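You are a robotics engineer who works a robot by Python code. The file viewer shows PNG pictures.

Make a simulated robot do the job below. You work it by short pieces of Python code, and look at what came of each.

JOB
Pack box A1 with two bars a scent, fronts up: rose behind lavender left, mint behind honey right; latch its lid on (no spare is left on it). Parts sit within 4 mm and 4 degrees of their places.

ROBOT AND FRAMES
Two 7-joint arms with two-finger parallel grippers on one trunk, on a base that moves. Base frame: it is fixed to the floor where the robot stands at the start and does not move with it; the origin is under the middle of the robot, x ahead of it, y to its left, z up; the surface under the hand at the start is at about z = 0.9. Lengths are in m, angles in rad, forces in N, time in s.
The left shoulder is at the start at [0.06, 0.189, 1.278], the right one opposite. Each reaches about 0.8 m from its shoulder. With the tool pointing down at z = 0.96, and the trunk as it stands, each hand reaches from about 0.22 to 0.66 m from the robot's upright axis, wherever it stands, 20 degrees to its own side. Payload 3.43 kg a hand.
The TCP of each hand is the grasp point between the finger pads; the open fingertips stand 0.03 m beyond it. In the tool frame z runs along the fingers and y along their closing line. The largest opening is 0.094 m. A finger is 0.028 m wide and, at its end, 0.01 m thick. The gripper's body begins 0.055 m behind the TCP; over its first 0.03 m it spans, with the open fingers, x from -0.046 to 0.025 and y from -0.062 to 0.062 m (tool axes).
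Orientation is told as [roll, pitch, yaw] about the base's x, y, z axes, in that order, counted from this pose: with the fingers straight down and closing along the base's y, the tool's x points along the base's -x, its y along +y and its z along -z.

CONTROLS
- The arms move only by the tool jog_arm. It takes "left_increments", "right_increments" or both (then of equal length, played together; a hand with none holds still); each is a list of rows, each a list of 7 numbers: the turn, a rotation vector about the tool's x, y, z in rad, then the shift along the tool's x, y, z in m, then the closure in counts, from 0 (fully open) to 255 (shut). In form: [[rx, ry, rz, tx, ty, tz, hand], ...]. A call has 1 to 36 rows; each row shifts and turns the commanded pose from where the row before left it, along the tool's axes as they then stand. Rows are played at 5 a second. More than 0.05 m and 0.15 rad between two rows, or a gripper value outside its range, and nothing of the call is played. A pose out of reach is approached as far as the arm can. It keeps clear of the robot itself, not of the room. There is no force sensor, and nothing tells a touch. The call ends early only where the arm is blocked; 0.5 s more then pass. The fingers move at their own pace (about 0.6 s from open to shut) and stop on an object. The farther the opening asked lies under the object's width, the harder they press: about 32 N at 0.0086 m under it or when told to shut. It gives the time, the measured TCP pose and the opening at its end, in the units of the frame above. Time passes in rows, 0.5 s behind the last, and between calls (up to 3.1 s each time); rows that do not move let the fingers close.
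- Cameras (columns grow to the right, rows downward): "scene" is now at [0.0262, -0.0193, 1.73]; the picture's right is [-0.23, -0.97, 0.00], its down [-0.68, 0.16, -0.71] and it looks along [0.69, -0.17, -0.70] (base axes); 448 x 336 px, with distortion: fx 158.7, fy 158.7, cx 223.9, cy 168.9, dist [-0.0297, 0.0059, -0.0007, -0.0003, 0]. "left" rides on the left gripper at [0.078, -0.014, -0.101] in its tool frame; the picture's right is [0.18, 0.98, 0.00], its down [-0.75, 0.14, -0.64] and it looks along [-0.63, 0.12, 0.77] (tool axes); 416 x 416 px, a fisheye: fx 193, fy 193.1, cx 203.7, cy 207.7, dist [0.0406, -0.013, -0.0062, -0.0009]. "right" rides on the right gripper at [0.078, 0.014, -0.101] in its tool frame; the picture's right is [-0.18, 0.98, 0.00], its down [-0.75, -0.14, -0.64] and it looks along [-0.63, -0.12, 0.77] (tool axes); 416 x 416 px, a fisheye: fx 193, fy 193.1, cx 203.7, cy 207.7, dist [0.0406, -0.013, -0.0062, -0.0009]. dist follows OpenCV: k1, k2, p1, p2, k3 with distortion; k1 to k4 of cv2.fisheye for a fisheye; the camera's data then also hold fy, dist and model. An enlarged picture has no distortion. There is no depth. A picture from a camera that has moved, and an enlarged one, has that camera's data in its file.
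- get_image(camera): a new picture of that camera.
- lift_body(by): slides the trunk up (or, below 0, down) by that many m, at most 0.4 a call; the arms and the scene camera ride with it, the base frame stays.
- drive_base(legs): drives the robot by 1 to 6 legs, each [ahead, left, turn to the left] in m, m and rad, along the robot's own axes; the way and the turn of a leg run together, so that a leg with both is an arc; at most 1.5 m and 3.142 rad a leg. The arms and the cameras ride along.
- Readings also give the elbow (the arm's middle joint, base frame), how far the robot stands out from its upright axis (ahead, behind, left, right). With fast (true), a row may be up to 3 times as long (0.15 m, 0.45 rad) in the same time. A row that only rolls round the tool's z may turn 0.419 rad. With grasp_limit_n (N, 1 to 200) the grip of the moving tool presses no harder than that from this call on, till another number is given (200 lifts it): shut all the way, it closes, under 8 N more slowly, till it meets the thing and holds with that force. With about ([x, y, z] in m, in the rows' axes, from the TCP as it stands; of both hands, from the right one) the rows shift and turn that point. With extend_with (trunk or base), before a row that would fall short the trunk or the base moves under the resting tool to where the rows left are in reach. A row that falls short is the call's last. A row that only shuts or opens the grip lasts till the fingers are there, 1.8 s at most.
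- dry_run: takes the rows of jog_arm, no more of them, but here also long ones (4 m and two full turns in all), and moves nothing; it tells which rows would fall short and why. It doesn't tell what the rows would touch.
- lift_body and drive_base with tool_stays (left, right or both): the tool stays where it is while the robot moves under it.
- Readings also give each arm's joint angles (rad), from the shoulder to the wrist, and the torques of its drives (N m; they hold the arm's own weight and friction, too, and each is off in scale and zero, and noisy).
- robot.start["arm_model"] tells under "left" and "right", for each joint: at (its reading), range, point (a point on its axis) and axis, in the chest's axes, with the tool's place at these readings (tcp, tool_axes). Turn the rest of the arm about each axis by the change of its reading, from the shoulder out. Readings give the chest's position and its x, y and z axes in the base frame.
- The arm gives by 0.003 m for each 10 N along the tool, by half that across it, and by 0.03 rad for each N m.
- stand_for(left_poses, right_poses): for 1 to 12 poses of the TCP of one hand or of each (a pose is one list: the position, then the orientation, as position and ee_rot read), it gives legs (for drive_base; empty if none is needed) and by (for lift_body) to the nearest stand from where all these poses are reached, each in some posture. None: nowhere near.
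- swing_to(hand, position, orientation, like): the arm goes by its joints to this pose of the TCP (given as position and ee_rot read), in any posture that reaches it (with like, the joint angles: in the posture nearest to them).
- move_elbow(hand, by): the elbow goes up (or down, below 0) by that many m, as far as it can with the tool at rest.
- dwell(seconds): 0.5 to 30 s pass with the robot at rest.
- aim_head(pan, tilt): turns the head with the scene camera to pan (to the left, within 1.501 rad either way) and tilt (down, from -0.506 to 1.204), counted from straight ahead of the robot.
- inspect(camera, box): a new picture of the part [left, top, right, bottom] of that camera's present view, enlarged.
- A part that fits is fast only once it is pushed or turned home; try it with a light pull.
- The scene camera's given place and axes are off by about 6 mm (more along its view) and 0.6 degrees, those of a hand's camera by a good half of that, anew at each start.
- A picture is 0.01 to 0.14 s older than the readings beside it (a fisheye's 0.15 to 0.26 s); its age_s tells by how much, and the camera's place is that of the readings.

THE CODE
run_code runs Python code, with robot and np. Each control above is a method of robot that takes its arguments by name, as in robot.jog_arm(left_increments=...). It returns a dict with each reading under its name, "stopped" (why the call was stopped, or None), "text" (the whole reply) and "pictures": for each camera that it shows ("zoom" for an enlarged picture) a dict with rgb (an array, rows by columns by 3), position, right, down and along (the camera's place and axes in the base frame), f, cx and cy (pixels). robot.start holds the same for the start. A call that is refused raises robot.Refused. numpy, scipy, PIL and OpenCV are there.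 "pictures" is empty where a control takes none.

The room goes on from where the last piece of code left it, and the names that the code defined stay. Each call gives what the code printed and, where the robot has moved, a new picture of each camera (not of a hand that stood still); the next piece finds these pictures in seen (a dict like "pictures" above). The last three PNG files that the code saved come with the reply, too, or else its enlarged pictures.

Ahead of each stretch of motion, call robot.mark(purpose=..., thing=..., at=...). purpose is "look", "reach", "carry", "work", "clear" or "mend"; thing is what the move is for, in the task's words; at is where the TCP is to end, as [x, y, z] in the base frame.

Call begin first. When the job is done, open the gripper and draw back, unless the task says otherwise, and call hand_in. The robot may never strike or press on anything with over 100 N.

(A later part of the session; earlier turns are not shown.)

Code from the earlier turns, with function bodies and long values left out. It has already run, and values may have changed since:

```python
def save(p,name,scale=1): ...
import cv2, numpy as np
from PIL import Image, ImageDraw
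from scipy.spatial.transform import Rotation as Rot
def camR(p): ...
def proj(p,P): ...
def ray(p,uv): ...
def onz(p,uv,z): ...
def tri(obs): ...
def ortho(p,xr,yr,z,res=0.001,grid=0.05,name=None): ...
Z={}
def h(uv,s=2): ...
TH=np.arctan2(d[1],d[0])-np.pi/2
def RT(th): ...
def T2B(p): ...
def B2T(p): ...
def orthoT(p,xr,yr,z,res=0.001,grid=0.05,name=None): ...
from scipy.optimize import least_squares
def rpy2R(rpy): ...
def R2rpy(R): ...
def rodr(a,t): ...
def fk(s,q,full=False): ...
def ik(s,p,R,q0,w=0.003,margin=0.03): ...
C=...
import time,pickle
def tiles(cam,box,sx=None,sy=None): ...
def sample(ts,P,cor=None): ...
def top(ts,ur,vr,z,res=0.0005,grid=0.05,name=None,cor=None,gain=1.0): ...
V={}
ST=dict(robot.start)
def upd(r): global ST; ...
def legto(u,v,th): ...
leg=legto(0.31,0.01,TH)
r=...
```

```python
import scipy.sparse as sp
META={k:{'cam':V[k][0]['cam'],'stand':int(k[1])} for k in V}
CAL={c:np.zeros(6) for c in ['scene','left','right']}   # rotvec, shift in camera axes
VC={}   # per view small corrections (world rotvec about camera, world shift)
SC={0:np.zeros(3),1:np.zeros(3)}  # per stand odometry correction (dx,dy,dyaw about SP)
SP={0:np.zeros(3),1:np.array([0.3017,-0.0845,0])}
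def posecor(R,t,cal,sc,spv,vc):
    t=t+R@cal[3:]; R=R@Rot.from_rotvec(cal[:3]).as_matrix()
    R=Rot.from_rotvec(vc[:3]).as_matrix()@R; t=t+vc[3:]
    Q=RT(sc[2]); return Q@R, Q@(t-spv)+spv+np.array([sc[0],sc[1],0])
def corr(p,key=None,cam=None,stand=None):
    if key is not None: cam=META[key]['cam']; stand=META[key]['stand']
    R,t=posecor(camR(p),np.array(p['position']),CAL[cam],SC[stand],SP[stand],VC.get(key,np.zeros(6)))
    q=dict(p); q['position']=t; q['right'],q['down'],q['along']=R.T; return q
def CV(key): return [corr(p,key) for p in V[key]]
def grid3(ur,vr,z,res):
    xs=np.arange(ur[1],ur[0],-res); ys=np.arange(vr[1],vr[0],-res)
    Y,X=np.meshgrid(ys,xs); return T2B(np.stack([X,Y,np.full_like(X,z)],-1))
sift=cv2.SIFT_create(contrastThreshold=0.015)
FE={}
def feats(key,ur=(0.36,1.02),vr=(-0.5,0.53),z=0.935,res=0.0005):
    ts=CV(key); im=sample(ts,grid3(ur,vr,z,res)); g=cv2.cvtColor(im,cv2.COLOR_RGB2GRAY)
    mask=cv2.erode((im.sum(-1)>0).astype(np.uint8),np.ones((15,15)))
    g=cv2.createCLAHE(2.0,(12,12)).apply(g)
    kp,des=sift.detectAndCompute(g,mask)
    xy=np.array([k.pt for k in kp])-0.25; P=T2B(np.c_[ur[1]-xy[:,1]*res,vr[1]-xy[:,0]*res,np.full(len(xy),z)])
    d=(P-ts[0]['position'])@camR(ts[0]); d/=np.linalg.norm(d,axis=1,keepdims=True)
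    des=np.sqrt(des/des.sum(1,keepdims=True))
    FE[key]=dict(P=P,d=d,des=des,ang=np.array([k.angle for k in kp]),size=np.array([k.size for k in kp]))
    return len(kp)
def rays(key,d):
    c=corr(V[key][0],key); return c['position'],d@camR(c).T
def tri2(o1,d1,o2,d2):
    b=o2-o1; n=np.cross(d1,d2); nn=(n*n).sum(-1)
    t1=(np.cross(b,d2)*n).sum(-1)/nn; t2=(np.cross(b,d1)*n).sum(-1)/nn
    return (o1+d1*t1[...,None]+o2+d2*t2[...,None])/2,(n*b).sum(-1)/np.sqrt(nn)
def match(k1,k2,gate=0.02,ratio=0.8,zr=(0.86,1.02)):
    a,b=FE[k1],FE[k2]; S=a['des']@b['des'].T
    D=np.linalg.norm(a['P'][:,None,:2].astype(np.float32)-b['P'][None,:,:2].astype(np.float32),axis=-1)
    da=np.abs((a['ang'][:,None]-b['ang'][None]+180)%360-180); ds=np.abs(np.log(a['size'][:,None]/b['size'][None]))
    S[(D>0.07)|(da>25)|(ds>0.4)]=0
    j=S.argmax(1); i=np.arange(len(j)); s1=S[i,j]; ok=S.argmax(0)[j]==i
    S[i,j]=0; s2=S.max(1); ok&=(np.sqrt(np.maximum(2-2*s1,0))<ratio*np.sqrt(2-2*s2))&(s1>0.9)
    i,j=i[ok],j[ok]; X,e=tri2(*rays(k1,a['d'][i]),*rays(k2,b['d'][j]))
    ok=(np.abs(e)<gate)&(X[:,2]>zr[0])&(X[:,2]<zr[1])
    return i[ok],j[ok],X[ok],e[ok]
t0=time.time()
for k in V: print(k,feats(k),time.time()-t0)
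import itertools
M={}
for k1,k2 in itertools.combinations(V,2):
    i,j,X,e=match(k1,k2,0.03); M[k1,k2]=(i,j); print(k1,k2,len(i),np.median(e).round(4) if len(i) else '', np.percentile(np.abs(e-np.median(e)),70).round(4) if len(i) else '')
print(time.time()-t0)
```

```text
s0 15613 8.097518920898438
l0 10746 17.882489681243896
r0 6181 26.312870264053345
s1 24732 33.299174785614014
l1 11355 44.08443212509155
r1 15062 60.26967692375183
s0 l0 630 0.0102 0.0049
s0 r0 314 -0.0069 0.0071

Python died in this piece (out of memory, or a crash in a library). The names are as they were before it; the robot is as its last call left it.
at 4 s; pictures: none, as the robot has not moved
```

```python
import scipy.sparse as sp, itertools, resource, os
print(os.cpu_count(), resource.getrusage(0).ru_maxrss/1e3)
try: print(open('/sys/fs/cgroup/memory.max').read())
except Exception as e: print(e)
META={k:{'cam':V[k][0]['cam'],'stand':int(k[1])} for k in V}
CAL={c:np.zeros(6) for c in ['scene','left','right']}
VC={}
SC={0:np.zeros(3),1:np.zeros(3)}
SP={0:np.zeros(3),1:np.array([0.3017,-0.0845,0])}
def posecor(R,t,cal,sc,spv,vc):
    t=t+R@cal[3:]; R=R@Rot.from_rotvec(cal[:3]).as_matrix()
    R=Rot.from_rotvec(vc[:3]).as_matrix()@R; t=t+vc[3:]
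    Q=RT(sc[2]); return Q@R, Q@(t-spv)+spv+np.array([sc[0],sc[1],0])
def corr(p,key=None,cam=None,stand=None):
    if key is not None: cam=META[key]['cam']; stand=META[key]['stand']
    R,t=posecor(camR(p),np.array(p['position']),CAL[cam],SC[stand],SP[stand],VC.get(key,np.zeros(6)))
    q=dict(p); q['position']=t; q['right'],q['down'],q['along']=R.T; return q
def CV(key): return [corr(p,key) for p in V[key]]
def grid3(ur,vr,z,res):
    xs=np.arange(ur[1],ur[0],-res); ys=np.arange(vr[1],vr[0],-res)
    Y,X=np.meshgrid(ys,xs); return T2B(np.stack([X,Y,np.full_like(X,z)],-1)).astype(np.float32)
def sample(ts,P,cor=None):
    out=np.zeros(P.shape[:-1]+(3,),np.uint8); best=np.zeros(P.shape[:-1],np.float32)
    X=(P-ts[0]['position'].astype(np.float32))@camR(ts[0]).astype(np.float32)
    zz=np.maximum(X[...,2],1e-6); x=X[...,0]/zz; y=X[...,1]/zz
    for p in ts:
        H,W=p['rgb'].shape[:2]; f=np.float32(p['f']); U=x*f+np.float32(p['cx']); Vv=y*f+np.float32(p['cy'])
        m=(U>1)&(U<W-2)&(Vv>1)&(Vv<H-2)&(f>best)
        if not m.any(): continue
        r_=np.where(m.any(1))[0]; c_=np.where(m.any(0))[0]; sl=(slice(r_[0],r_[-1]+1),slice(c_[0],c_[-1]+1))
        im=cv2.remap(p['rgb'],U[sl],Vv[sl],cv2.INTER_CUBIC); mm=m[sl]; out[sl][mm]=im[mm]; best[m]=f
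    return out
FE={}
def feats(key,ur=(0.36,1.02),vr=(-0.5,0.53),z=0.935,res=0.0006):
    sift=cv2.SIFT_create(nfeatures=12000,contrastThreshold=0.02)
    ts=CV(key); im=sample(ts,grid3(ur,vr,z,res)); g=cv2.cvtColor(im,cv2.COLOR_RGB2GRAY)
    mask=cv2.erode((im.sum(-1)>0).astype(np.uint8),np.ones((15,15)))
    g=cv2.createCLAHE(2.0,(12,12)).apply(g)
    kp,des=sift.detectAndCompute(g,mask)
    xy=np.array([k.pt for k in kp])-0.25; P=T2B(np.c_[ur[1]-xy[:,1]*res,vr[1]-xy[:,0]*res,np.full(len(xy),z)])
    d=(P-ts[0]['position'])@camR(ts[0]); d/=np.linalg.norm(d,axis=1,keepdims=True)
    des=np.sqrt(des/des.sum(1,keepdims=True))
    FE[key]=dict(P=P.astype(np.float32),d=d,des=des,ang=np.array([k.angle for k in kp],np.float32),size=np.log(np.array([k.size for k in kp],np.float32)))
    return len(kp)
def rays(key,d):
    c=corr(V[key][0],key); return c['position'],d@camR(c).T
def tri2(o1,d1,o2,d2):
    b=o2-o1; n=np.cross(d1,d2); nn=(n*n).sum(-1)
    t1=(np.cross(b,d2)*n).sum(-1)/nn; t2=(np.cross(b,d1)*n).sum(-1)/nn
    return (o1+d1*t1[...,None]+o2+d2*t2[...,None])/2,(n*b).sum(-1)/np.sqrt(nn)
def match(k1,k2,gate=0.02,ratio=0.8,zr=(0.86,1.02),rad=0.07):
    a,b=FE[k1],FE[k2]; I=[];J=[];SS=[]
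    cell=np.floor(a['P'][:,:2]/0.05).astype(int); cid=cell[:,0]*1000+cell[:,1]
    for c in np.unique(cid):
        ia=np.where(cid==c)[0]; ctr=(cell[ia[0]]+0.5)*0.05
        ib=np.where(np.abs(b['P'][:,:2]-ctr).max(1)<rad+0.025)[0]
        if len(ib)<2: continue
        S=a['des'][ia]@b['des'][ib].T
        da=np.abs((a['ang'][ia,None]-b['ang'][None,ib]+180)%360-180); ds=np.abs(a['size'][ia,None]-b['size'][None,ib])
        S[(da>25)|(ds>0.4)]=0
        j=S.argmax(1); i=np.arange(len(j)); s1=S[i,j]; S[i,j]=0; s2=S.max(1)
        ok=(np.sqrt(np.maximum(2-2*s1,0))<ratio*np.sqrt(np.maximum(2-2*s2,0)))&(s1>0.9)
        I+=list(ia[ok]); J+=list(ib[j[ok]])
    i,j=np.array(I,int),np.array(J,int)
    if len(i)==0: return i,j,np.zeros((0,3)),np.zeros(0)
    X,e=tri2(*rays(k1,a['d'][i]),*rays(k2,b['d'][j]))
    ok=(np.abs(e)<gate)&(X[:,2]>zr[0])&(X[:,2]<zr[1])
    return i[ok],j[ok],X[ok],e[ok]
t0=time.time()
for k in V: print(k,feats(k),time.time()-t0)
M={}
for k1,k2 in itertools.combinations(V,2):
    i,j,X,e=match(k1,k2,0.03); M[k1,k2]=(FE[k1]['d'][i],FE[k2]['d'][j]); print(k1,k2,len(i),np.median(e).round(4) if len(i) else '', np.percentile(np.abs(e-np.median(e)),70).round(4) if len(i) else '')
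print(time.time()-t0, resource.getrusage(0).ru_maxrss/1e3)
```

```text
2 153.028
[Errno 2] No such file or directory: '/sys/fs/cgroup/memory.max'
s0 11917 5.442713975906372
l0 7157 7.3668928146362305
r0 3909 9.968673467636108
s1 11918 11.823794841766357
l1 7502 14.313815116882324
r1 9650 16.890838146209717
s0 l0 629 0.0111 0.0045
s0 r0 267 -0.0074 0.0068
s0 s1 1149 -0.003 0.0012
s0 l1 563 -0.0077 0.0058
s0 r1 884 -0.0161 0.0021
l0 r0 359 -0.0027 0.0054
l0 s1 395 0.0144 0.0019
l0 l1 387 0.0016 0.0015
l0 r1 299 0.0009 0.0046
r0 s1 74 0.0019 0.0017
r0 l1 49 -0.004 0.0105
r0 r1 145 -0.0045 0.005
s1 l1 1203 0.0018 0.0085
s1 r1 1379 -0.0108 0.0026
l1 r1 833 0.006 0.0047
21.54547667503357 603.64
at 4 s; pictures: none, as the robot has not moved
```

```python
EXTRA=[]   # further residual functions of (cal,sc,vc)
def adjust(sig=0.0004,maxn=250,fs=1.0,verbose=True):
    keys=list(META); cams=['scene','left','right']; stands=[s for s in SC if s>0]
    nom={k:(camR(V[k][0]),np.array(V[k][0]['position'])) for k in keys}
    x0=np.r_[np.concatenate([CAL[c] for c in cams]),np.concatenate([SC[s] for s in stands]),np.concatenate([VC.get(k,np.zeros(6)) for k in keys])]
    pri=np.r_[[0.01]*3,[0.006]*3,([0.006]*3+[0.0035]*3)*2,[0.004,0.004,0.005]*len(stands),([0.0015]*3+[0.0006]*3)*len(keys)]
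    rng=np.random.default_rng(0); MM={}
    for kk,(a,b) in M.items():
        if len(a)<12: continue
        s=rng.permutation(len(a))[:maxn]; MM[kk]=(a[s],b[s])
    def unpack(x):
        cal={c:x[6*i:6*i+6] for i,c in enumerate(cams)}; o=18
        sc={0:np.zeros(3)}; sc.update({s:x[o+3*i:o+3*i+3] for i,s in enumerate(stands)}); o+=3*len(stands)
        vc={k:x[o+6*i:o+6*i+6] for i,k in enumerate(keys)}; return cal,sc,vc
    def f(x,raw=False):
        cal,sc,vc=unpack(x)
        ps={k:posecor(*nom[k],cal[META[k]['cam']],sc[META[k]['stand']],SP[META[k]['stand']],vc[k]) for k in keys}
        out=[]; rw={}
        for (k1,k2),(a,b) in MM.items():
            n=np.cross(a@ps[k1][0].T,b@ps[k2][0].T); e=n@(ps[k2][1]-ps[k1][1])/np.linalg.norm(n,axis=1); rw[k1,k2]=e
            e=e/sig; out.append(0.5*np.sign(e)*fs*np.sqrt(np.log1p((e/fs)**2)))
        if raw: return rw
        return np.concatenate(out+[x/pri]+[g(cal,sc,vc) for g in EXTRA])
    r=least_squares(f,x0,x_scale=pri,max_nfev=25)
    cal,sc,vc=unpack(r.x); CAL.update(cal); SC.update(sc); VC.update(vc)
    if verbose:
        sd=np.sqrt(np.diag(np.linalg.inv(r.jac.T@r.jac)))
        for i,c in enumerate(cams): print(c,(CAL[c]*1e3).round(1),'+-',(sd[6*i:6*i+6]*1e3).round(1))
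        print({s:(SC[s]*1e3).round(1) for s in stands})
        print({k1+k2:round(float(np.median(np.abs(e)))*1e3,2) for (k1,k2),e in f(r.x,True).items()})
adjust(0.003,verbose=False); adjust(0.001,verbose=False); adjust(0.0003)
def rematch(pairs,gate=0.0015,ratio=0.85):
    for k1,k2 in pairs:
        i,j,X,e=match(k1,k2,gate,ratio); M[k1,k2]=(FE[k1]['d'][i],FE[k2]['d'][j])
rematch(list(M)); adjust(0.00025)
print({k:(v*1e3).round(1) for k,v in VC.items()})
```

```text
scene [-8.6 -1.  -9.6  3.9  2.3 10.5] +- [2.  3.3 3.4 2.8 2.8 3.6]
left [-1.2  3.4 -0.  -2.3 -0.7  5.1] +- [2.3 3.1 3.3 2.6 2.4 2.5]
right [-3.1 -2.7  1.3  1.2  0.3 -9.4] +- [2.  3.2 3.4 2.4 2.4 2.4]
{1: array([-4.9,  4.1,  0.1])}
{'s0l0': 0.36, 's0r0': 0.23, 's0s1': 0.27, 's0l1': 0.34, 's0r1': 0.26, 'l0r0': 0.15, 'l0s1': 0.23, 'l0l1': 0.24, 'l0r1': 0.23, 'r0s1': 0.29, 'r0l1': 0.9, 'r0r1': 0.37, 's1l1': 0.21, 's1r1': 0.25, 'l1r1': 0.16}
scene [-8.8 -1.7 -8.9  5.   1.8  8.4] +- [2.  3.3 3.3 2.8 2.8 3.6]
left [-0.8  4.2  0.7 -1.5 -0.3  5.9] +- [2.2 3.  3.3 2.6 2.4 2.5]
right [-2.1 -2.2  1.8  0.8  0.1 -9.1] +- [2.  3.1 3.3 2.4 2.3 2.4]
{1: array([-3.6,  3.2, -0.1])}
{'s0l0': 0.14, 's0r0': 0.13, 's0s1': 0.23, 's0l1': 0.2, 's0r1': 0.18, 'l0r0': 0.1, 'l0s1': 0.14, 'l0l1': 0.13, 'l0r1': 0.14, 'r0s1': 0.18, 'r0l1': 0.13, 'r0r1': 0.17, 's1l1': 0.2, 's1r1': 0.16, 'l1r1': 0.14}
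{'s0': array([-0.8,  0.5, -0. ,  0.6,  0.1, -0.4]), 'l0': array([-0.5, -0.2, -0.1,  0.1,  0.5, -0. ]), 'r0': array([-1.3, -0.6,  0.1, -0.6, -0.6,  0.8]), 's1': array([ 0.6, -0.5,  0.2, -0.6,  0. ,  0.3]), 'l1': array([ 0.8, -0. ,  0.2, -0.1, -0.5, -0.1]), 'r1': array([ 1.3,  0.1, -0.2,  0.6,  0.5, -0.6])}
at 4 s; pictures: none, as the robot has not moved
```

```python
ims=[]
for n,c,b in [('lf1','left',[95,142,155,202]),('lf2','left',[245,165,305,225]),('rf1','right',[105,170,165,230]),('rf2','right',[245,150,305,210])]:
    Z[n]=robot.inspect(camera=c,box=b)['pictures']['zoom']; ims.append(cv2.resize((255*(Z[n]['rgb']/255.)**(1/1.3)).astype(np.uint8),None,fx=2,fy=2,interpolation=cv2.INTER_CUBIC))
def toolpose(s,st=None):
    st=st or ST; return np.array(st[s+'_position']),rpy2R(st[s+'_ee_rot'])
for im,n in zip(ims,['lf1','lf2','rf1','rf2']):
    s='left' if n[0]=='l' else 'right'; p,R=toolpose(s); q=corr(Z[n],cam=s,stand=0)
    for sy in (-1,1):
        P=np.array([[-.014,sy*.047,-.02],[-.014,sy*.047,.03],[.014,sy*.047,.03],[.014,sy*.047,-.02]])@R.T+p
        cv2.polylines(im,[np.int32(proj(q,P)*2+.5)],False,(255,0,0),1)
        cv2.polylines(im,[np.int32(proj(Z[n],P)*2+.5)],False,(0,0,255),1)
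save(np.hstack(ims[:2]),'a.png'); save(np.hstack(ims[2:]),'b.png')
for s in ['left','right']:
    p,R=toolpose(s); print((np.array(seen[s]['position'])-p)@R, (R.T@camR(seen[s])).T.round(4))
```

```text
[ 0.07780422 -0.0137007  -0.10102225] [[ 1.846e-01  9.828e-01  7.000e-04]
 [-7.541e-01  1.421e-01 -6.412e-01]
 [-6.303e-01  1.178e-01  7.674e-01]]
[ 0.07593622  0.01378358 -0.10128333] [[-1.852e-01  9.827e-01  2.000e-04]
 [-7.522e-01 -1.416e-01 -6.436e-01]
 [-6.324e-01 -1.193e-01  7.654e-01]]
at 4 s; pictures: a.png, b.png
```

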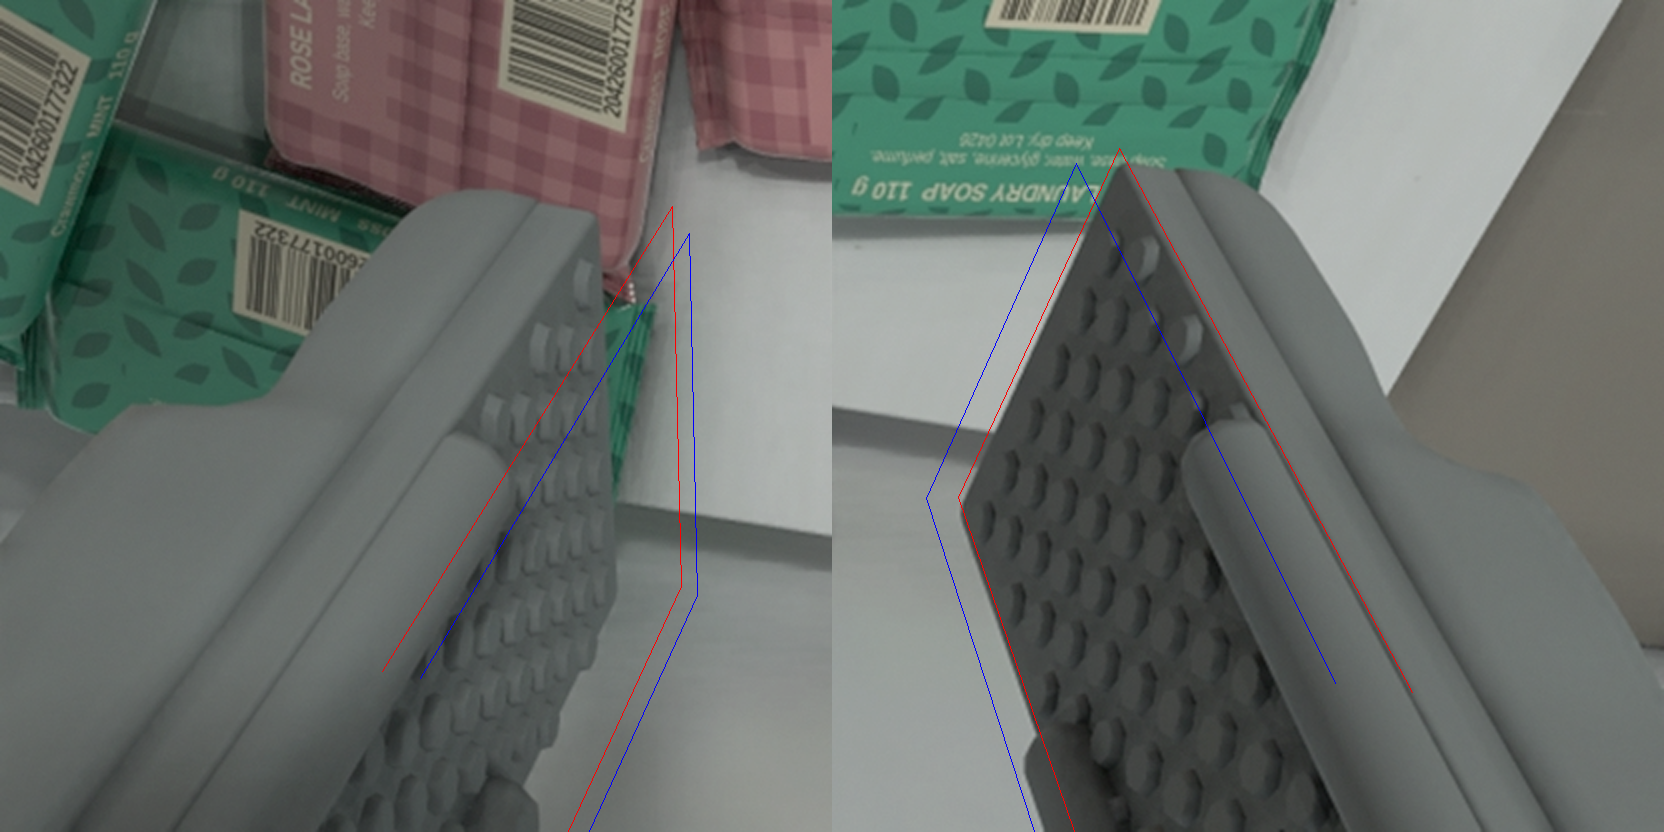

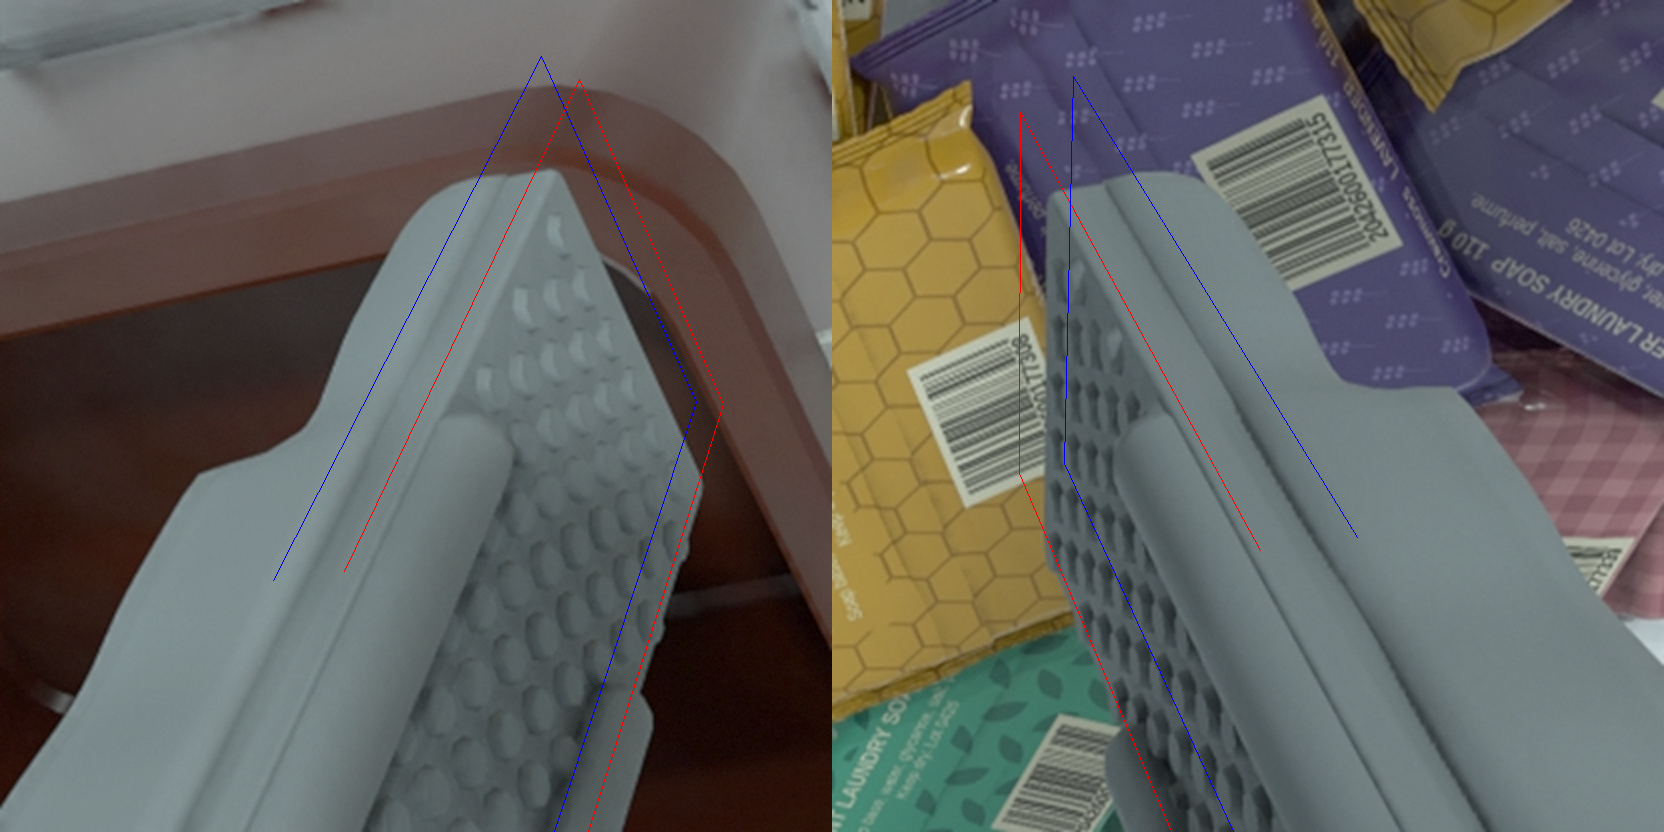

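```python
def onb(R):
    u,s,vt=np.linalg.svd(R); return u@vt
MOUNT={'left':(onb(np.array([[0.185,0.9828,0],[-0.754,0.142,-0.6415],[-0.6305,0.1186,0.7671]]).T),np.array([0.078,-0.014,-0.101])),
       'right':(onb(np.array([[-0.185,0.9828,0],[-0.754,-0.142,-0.6415],[-0.6305,-0.1186,0.7671]]).T),np.array([0.078,0.014,-0.101]))}
FO={'left':[('lf1',(597,210),(1,-1)),('lf1',(617,600),(-1,-1)),('lf2',(290,166),(1,1)),('lf2',(129,513),(-1,1))],
    'right':[('rf1',(556,170),(1,-1)),('rf1',(703,484),(-1,-1)),('rf2',(218,196),(1,1)),('rf2',(214,565),(-1,1))]}
FD={s:[(ray(Z[n],h(uv))[0]@camR(Z[n]),sg) for n,uv,sg in FO[s]] for s in FO}
def mount(s,cal=None):
    c=(cal or CAL)[s]; R,t=MOUNT[s]; return R@Rot.from_rotvec(c[:3]).as_matrix(), t+R@c[3:]
def fres(cal,sc,vc,g=(0.0137,0.0476,0.0297)):
    out=[]
    for s in FD:
        R,t=mount(s,cal)
        for d,(sx,sy) in FD[s]:
            X=(np.array([sx*g[0],sy*g[1],g[2]])-t)@R; out+=list((X[:2]/X[2]-d[:2]/d[2])*X[2]/0.0003)
    return np.array(out)
print((fres(CAL,0,0)*.3).round(1))
EXTRA[:]=[fres]; adjust(0.00025); print((fres(CAL,0,0)*.3).round(1)); print({k:(v*1e3).round(1) for k,v in VC.items()})
def cloud(pairs=None):
    out=[]
    for (k1,k2),(a,b) in M.items():
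        if pairs and (k1,k2) not in pairs: continue
        if len(a)==0: continue
        o1,d1=rays(k1,a); o2,d2=rays(k2,b); X,e=tri2(o1,d1,o2,d2); ang=np.linalg.norm(np.cross(d1,d2),axis=1)
        out.append(B2T(X[(np.abs(e)<0.0006)&(ang>0.25)]))
    return np.vstack(out)
import matplotlib; matplotlib.use('Agg'); import matplotlib.pyplot as plt
C=cloud(); fig,ax=plt.subplots(2,1,figsize=(12,12)); s_=ax[0].scatter(-C[:,1],C[:,0],c=C[:,2],s=4,cmap='nipy_spectral',vmin=.89,vmax=.99); plt.colorbar(s_); ax[0].set_aspect('equal'); ax[1].scatter(-C[:,1],C[:,2],s=2); ax[1].grid(); fig.savefig('a.png'); plt.close()
```

```text
[ 4.1  0.3  4.  -0.9  0.5 -0.4  0.7 -0.9  1.6 -3.3  1.2 -3.7 -1.5 -2.7
 -1.5 -4.5]
scene [-10.   -2.9  -7.4   6.    3.2   8.1] +- [1.7 2.1 1.7 1.5 1.3 1.2]
left [-0.6  5.7  2.3  0.5 -1.6 11. ] +- [1.8 1.9 1.5 0.3 0.3 0.4]
right [-0.7 -0.8  2.4  0.5 -3.8 -4.5] +- [1.7 2.  1.6 0.4 0.3 0.4]
{1: array([-1.2,  1.7, -0.1])}
{'s0l0': 0.14, 's0r0': 0.13, 's0s1': 0.23, 's0l1': 0.2, 's0r1': 0.19, 'l0r0': 0.09, 'l0s1': 0.14, 'l0l1': 0.13, 'l0r1': 0.14, 'r0s1': 0.19, 'r0l1': 0.14, 'r0r1': 0.17, 's1l1': 0.2, 's1r1': 0.16, 'l1r1': 0.14}
[ 0.   0.1 -0.1 -0.1  0.1 -0.1 -0.1  0.2  0.1  0.1  0.   0.4 -0.   0.2
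 -0.1 -0.9]
{'s0': array([-0.7,  0.3, -0. ,  0.5,  0.1, -0.4]), 'l0': array([-0.4, -0.2,  0. , -0.1,  0.6, -0.3]), 'r0': array([-0.8, -1.4, -0.5, -0.4, -0.7,  1. ]), 's1': array([ 0.6, -0.3,  0.2, -0.5,  0. ,  0.4]), 'l1': array([ 0.8,  0.5,  0.3, -0.3, -0.4, -0.4]), 'r1': array([ 1.6, -0. , -0.8,  0.8,  0.4, -0.2])}
Traceback (most recent call last):
  File "code21", line 28, in <module>
    import matplotlib; matplotlib.use('Agg'); import matplotlib.pyplot as plt
    ^^^^^^^^^^^^^^^^^
ModuleNotFoundError: No module named 'matplotlib'
at 4 s; pictures: none, as the robot has not moved
```

```python
def flat(key,ur,vr,z,res):
    # one ortho picture of a view on plane z (table frame), with the camera centre
    ts=CV(key); im=sample(ts,grid3(ur,vr,z,res/2)); g=cv2.cvtColor(im,cv2.COLOR_RGB2GRAY).astype(np.float32)
    m=cv2.erode((im.sum(-1)>0).astype(np.uint8),np.ones((9,9)))
    g=cv2.GaussianBlur(g,(0,0),0.9)[::2,::2]; return np.log(g+15),m[::2,::2],B2T(ts[0]['position'])
def sweep(keys,ur,vr,zs,res=0.0007,win=13,z0=0.935,pad=0.07,top_k=3):
    U=(ur[0]-pad,ur[1]+pad); W=(vr[0]-pad,vr[1]+pad); F=[flat(k,U,W,z0,res) for k in keys]
    nr=len(np.arange(ur[1],ur[0],-res)); nc=len(np.arange(vr[1],vr[0],-res))
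    best=np.full((nr,nc),-9,np.float32); bz=np.zeros((nr,nc),np.float32)
    F=[(g-cv2.GaussianBlur(g,(0,0),4),m,c) for g,m,c in F]
    bl=lambda a: cv2.boxFilter(a,-1,(win,win))
    for z in zs:
        G=[]
        for g,m,c in F:
            s=(c[2]-z0)/(c[2]-z)
            A=np.array([[s,0,(W[1]-(c[1]+s*(vr[1]-c[1])))/res],[0,s,(U[1]-(c[0]+s*(ur[1]-c[0])))/res]])
            a=cv2.warpAffine(g,A,(nc,nr),flags=cv2.INTER_LINEAR|cv2.WARP_INVERSE_MAP); mm=cv2.warpAffine(m,A,(nc,nr),flags=cv2.INTER_NEAREST|cv2.WARP_INVERSE_MAP)
            G.append((a,mm/np.sqrt(bl(a*a)+2e-4).astype(np.float32)))
        sc_=np.stack([bl(a*b)*n1*n2 for (a,n1),(b,n2) in itertools.combinations(G,2)]).astype(np.float32)
        sc_=np.maximum(sc_,0); s=(sc_**2).sum(0)
        s=cv2.GaussianBlur(s,(0,0),2)
        k=s>best; best[k]=s[k]; bz[k]=z
    return bz,best
def showH(Hm,ur,vr,res,name,lo=0.895,hi=0.995,conf=None,grid=0.05,scale=1):
    im=cv2.applyColorMap(np.uint8(np.clip((Hm-lo)/(hi-lo),0,1)*255),cv2.COLORMAP_TURBO)[...,::-1].copy()
    if conf is not None: im[~conf]=0
    im=cv2.resize(im,None,fx=scale,fy=scale,interpolation=cv2.INTER_NEAREST); res/=scale
    I=Image.fromarray(im); d=ImageDraw.Draw(I,'RGBA')
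    for x in np.arange(np.ceil(ur[0]/grid)*grid,ur[1],grid):
        r=(ur[1]-x)/res; d.line([(0,r),(I.width,r)],fill=(255,255,255,50)); d.text((2,r),'%.2f'%x,fill=(255,255,255))
    for y in np.arange(np.ceil(vr[0]/grid)*grid,vr[1],grid):
        c=(vr[1]-y)/res; d.line([(c,0),(c,I.height)],fill=(255,255,255,50)); d.text((c+2,2),'%.2f'%y,fill=(255,255,255))
    for i,z in enumerate(np.arange(lo+0.005,hi,0.01)):
        col=cv2.applyColorMap(np.uint8([[(z-lo)/(hi-lo)*255]]),cv2.COLORMAP_TURBO)[0,0,::-1]; d.rectangle([I.width-45,20+i*16,I.width,36+i*16],fill=tuple(int(c) for c in col)); d.text((I.width-40,22+i*16),'%.2f'%z,fill=(0,0,0))
    I.save(name)
UR,VR,RES=(0.38,1.0),(-0.15,0.52),0.0007
t0=time.time(); HM,HC=sweep(list(V),UR,VR,np.arange(0.895,0.995,0.001)); print(time.time()-t0)
showH(HM,UR,VR,RES,'a.png',conf=HC>0.35,scale=1.3)
def trueortho(keys,Hm,ur,vr,res):
    P=grid3(ur,vr,0,res); P[...,2]=cv2.medianBlur(Hm,5); return [sample(CV(k),P) for k in keys]
o=trueortho(['s1','r1'],HM,UR,VR,RES); save(o[0],'b.png',1.3)
```

```text
36.625691175460815
at 4 s; pictures: a.png, b.png
```

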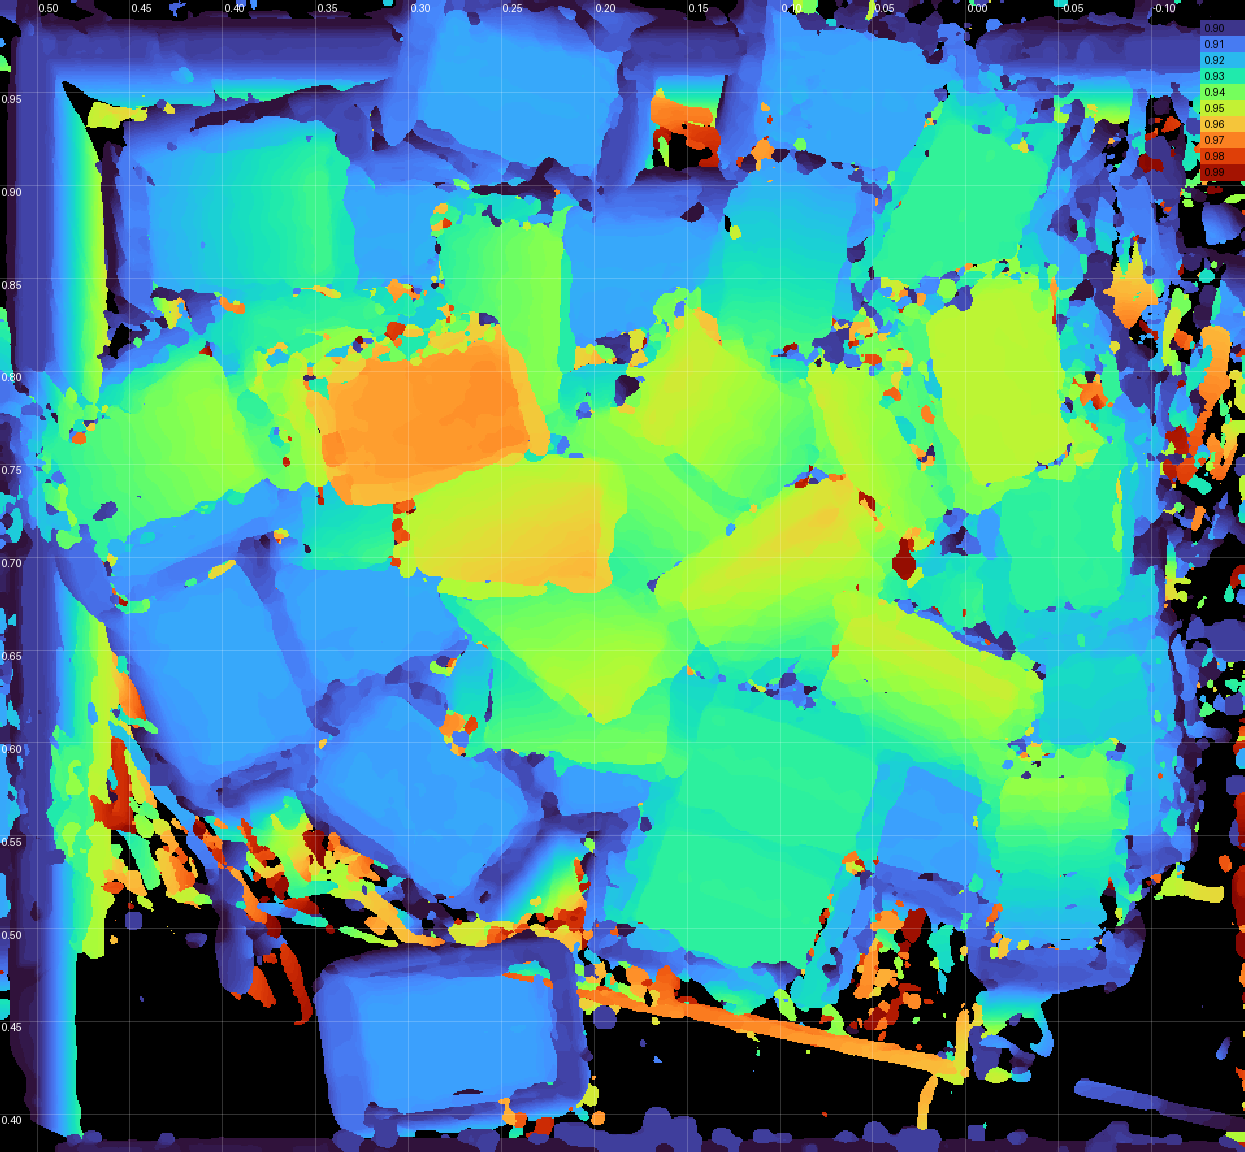

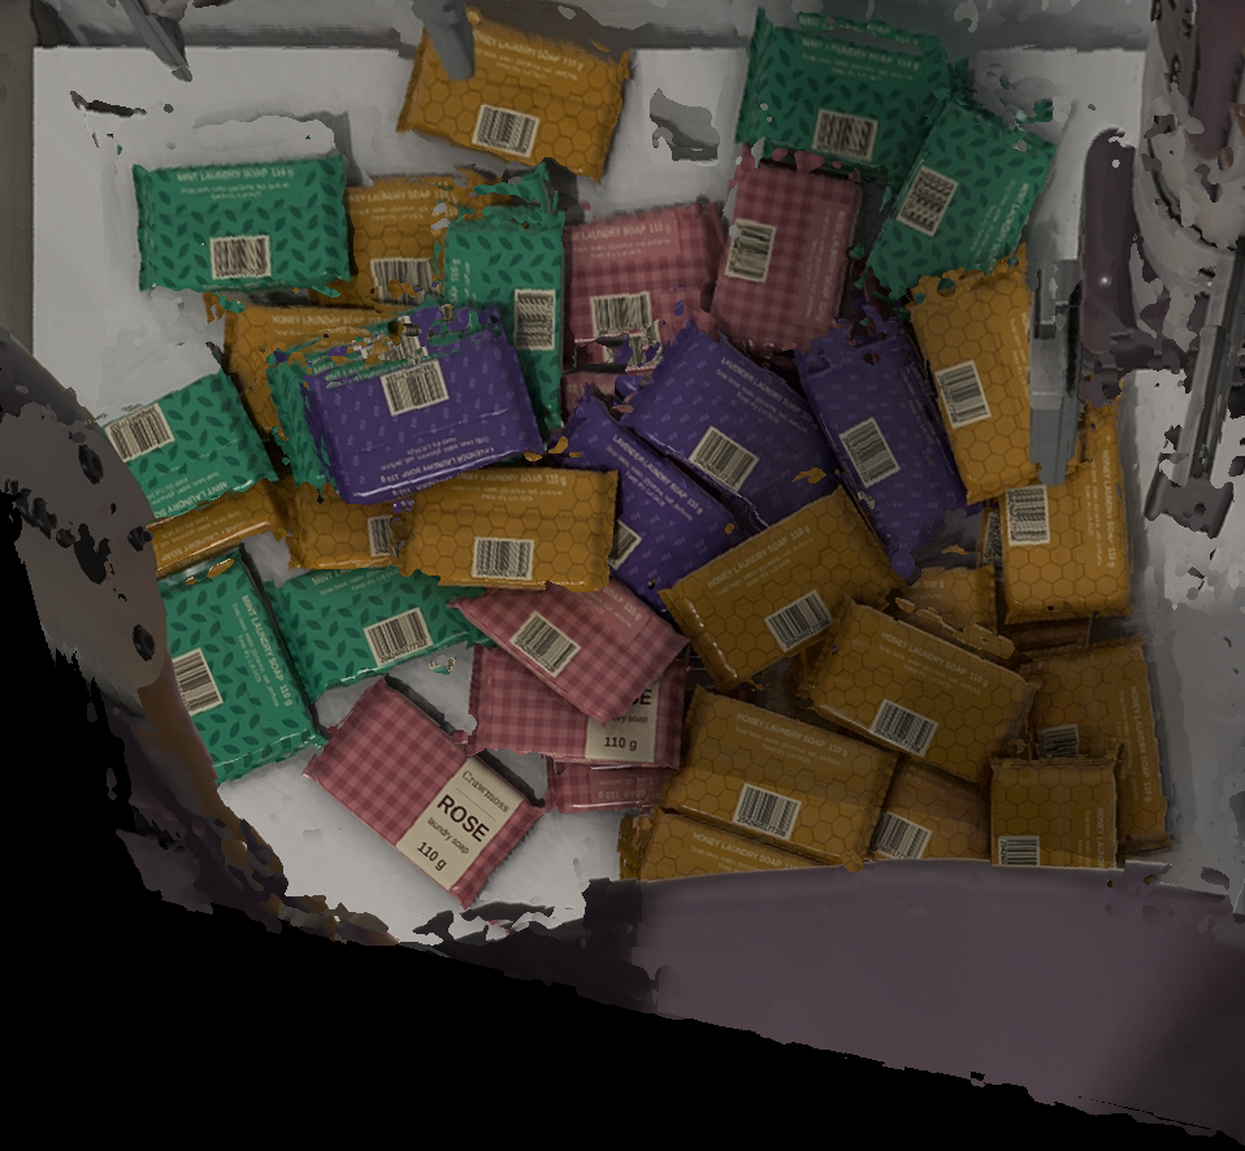

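```python
def Hat(u,v,r=0.004):
    i=int((UR[1]-u)/RES); j=int((VR[1]-v)/RES); n=int(r/RES); return float(np.median(HM[i-n:i+n+1,j-n:j+n+1]))
for u,v in [(0.44,0.27),(0.57,0.28),(0.64,0.41),(0.66,0.32),(0.94,0.25),(0.95,0.06),(0.85,0.17),(0.55,0.02),(0.52,0.13),(0.59,0.11),(0.9,0.0),(0.8,-0.02),(0.71,-0.05)]: print(u,v,round(Hat(u,v),4))
V['l1']+=tiles('left',[0,80,40,180],20,25)
V['r0']+=tiles('right',[25,260,95,312],35,26)
def multi(keys,ur,vr,z,res,name,grid=0.02,gain=1.5,cols=2):
    ims=[np.array(top(CV(k),ur,vr,z,res,grid,gain=gain)) for k in keys]
    while len(ims)%cols: ims.append(np.zeros_like(ims[0]))
    save(np.vstack([np.hstack(ims[i:i+cols]) for i in range(0,len(ims),cols)]),name)
multi(['r0','r1','s1','l1'],(0.66,0.96),(-0.5,-0.1),1.03,0.0005,'a.png')
multi(['r0','r1','s1','l1'],(0.66,0.96),(-0.5,-0.1),0.90,0.0005,'b.png')
```

```text
0.44 0.27 0.916
0.57 0.28 0.916
0.64 0.41 0.917
0.66 0.32 0.917
0.94 0.25 0.917
0.95 0.06 0.918
0.85 0.17 0.918
0.55 0.02 0.916
0.52 0.13 0.933
0.59 0.11 0.933
0.9 0.0 0.933
0.8 -0.02 0.949
0.71 -0.05 0.933
Traceback (most recent call last):
  File "code23", line 11, in <module>
    multi(['r0','r1','s1','l1'],(0.66,0.96),(-0.5,-0.1),1.03,0.0005,'a.png')
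    ~~~~~^^^^^^^^^^^^^^^^^^^^^^^^^^^^^^^^^^^^^^^^^^^^^^^^^^^^^^^^^^^^^^^^^^^
  File "code23", line 8, in multi
    ims=[np.array(top(CV(k),ur,vr,z,res,grid,gain=gain)) for k in keys]
                  ~~~^^^^^^^^^^^^^^^^^^^^^^^^^^^^^^^^^^
  File "code13", line 27, in top
    im=sample(ts,P,cor)
  File "code18", line 32, in sample
    im=cv2.remap(p['rgb'],U[sl],Vv[sl],cv2.INTER_CUBIC); mm=m[sl]; out[sl][mm]=im[mm]; best[m]=f
cv2.error: OpenCV(4.12.0) /io/opencv/modules/imgproc/src/imgwarp.cpp:1821: error: (-215:Assertion failed) ((map1.type() == CV_32FC2 || map1.type() == CV_16SC2) && map2.empty()) || (map1.type() == CV_32FC1 && map2.type() == CV_32FC1) in function 'remap'
at 4 s; pictures: 158_zoom.png, 159_zoom.png, 160_zoom.png
```

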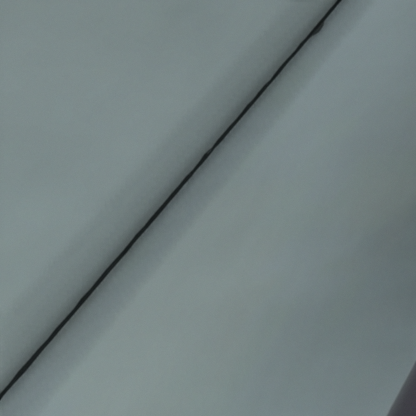

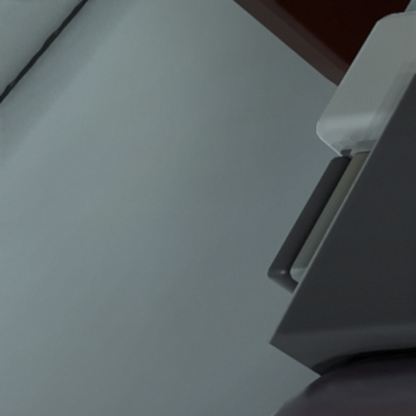

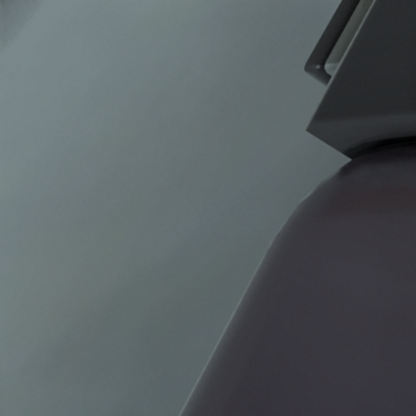

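```python
p0=V['r0'][0]['position']; V['r0']=[p for p in V['r0'] if np.allclose(p['position'],p0)]+[dict(Z['j'],cam='right')]
_sample=sample
def sample(ts,P,cor=None): return _sample(ts,np.asarray(P,np.float32))
multi(['r0','r1','s1','l1'],(0.66,0.96),(-0.5,-0.1),1.03,0.0005,'a.png')
multi(['r0','r1','s1','l1'],(0.66,0.96),(-0.5,-0.1),0.90,0.0005,'b.png')
```

```text
at 4 s; pictures: a.png, b.png
```

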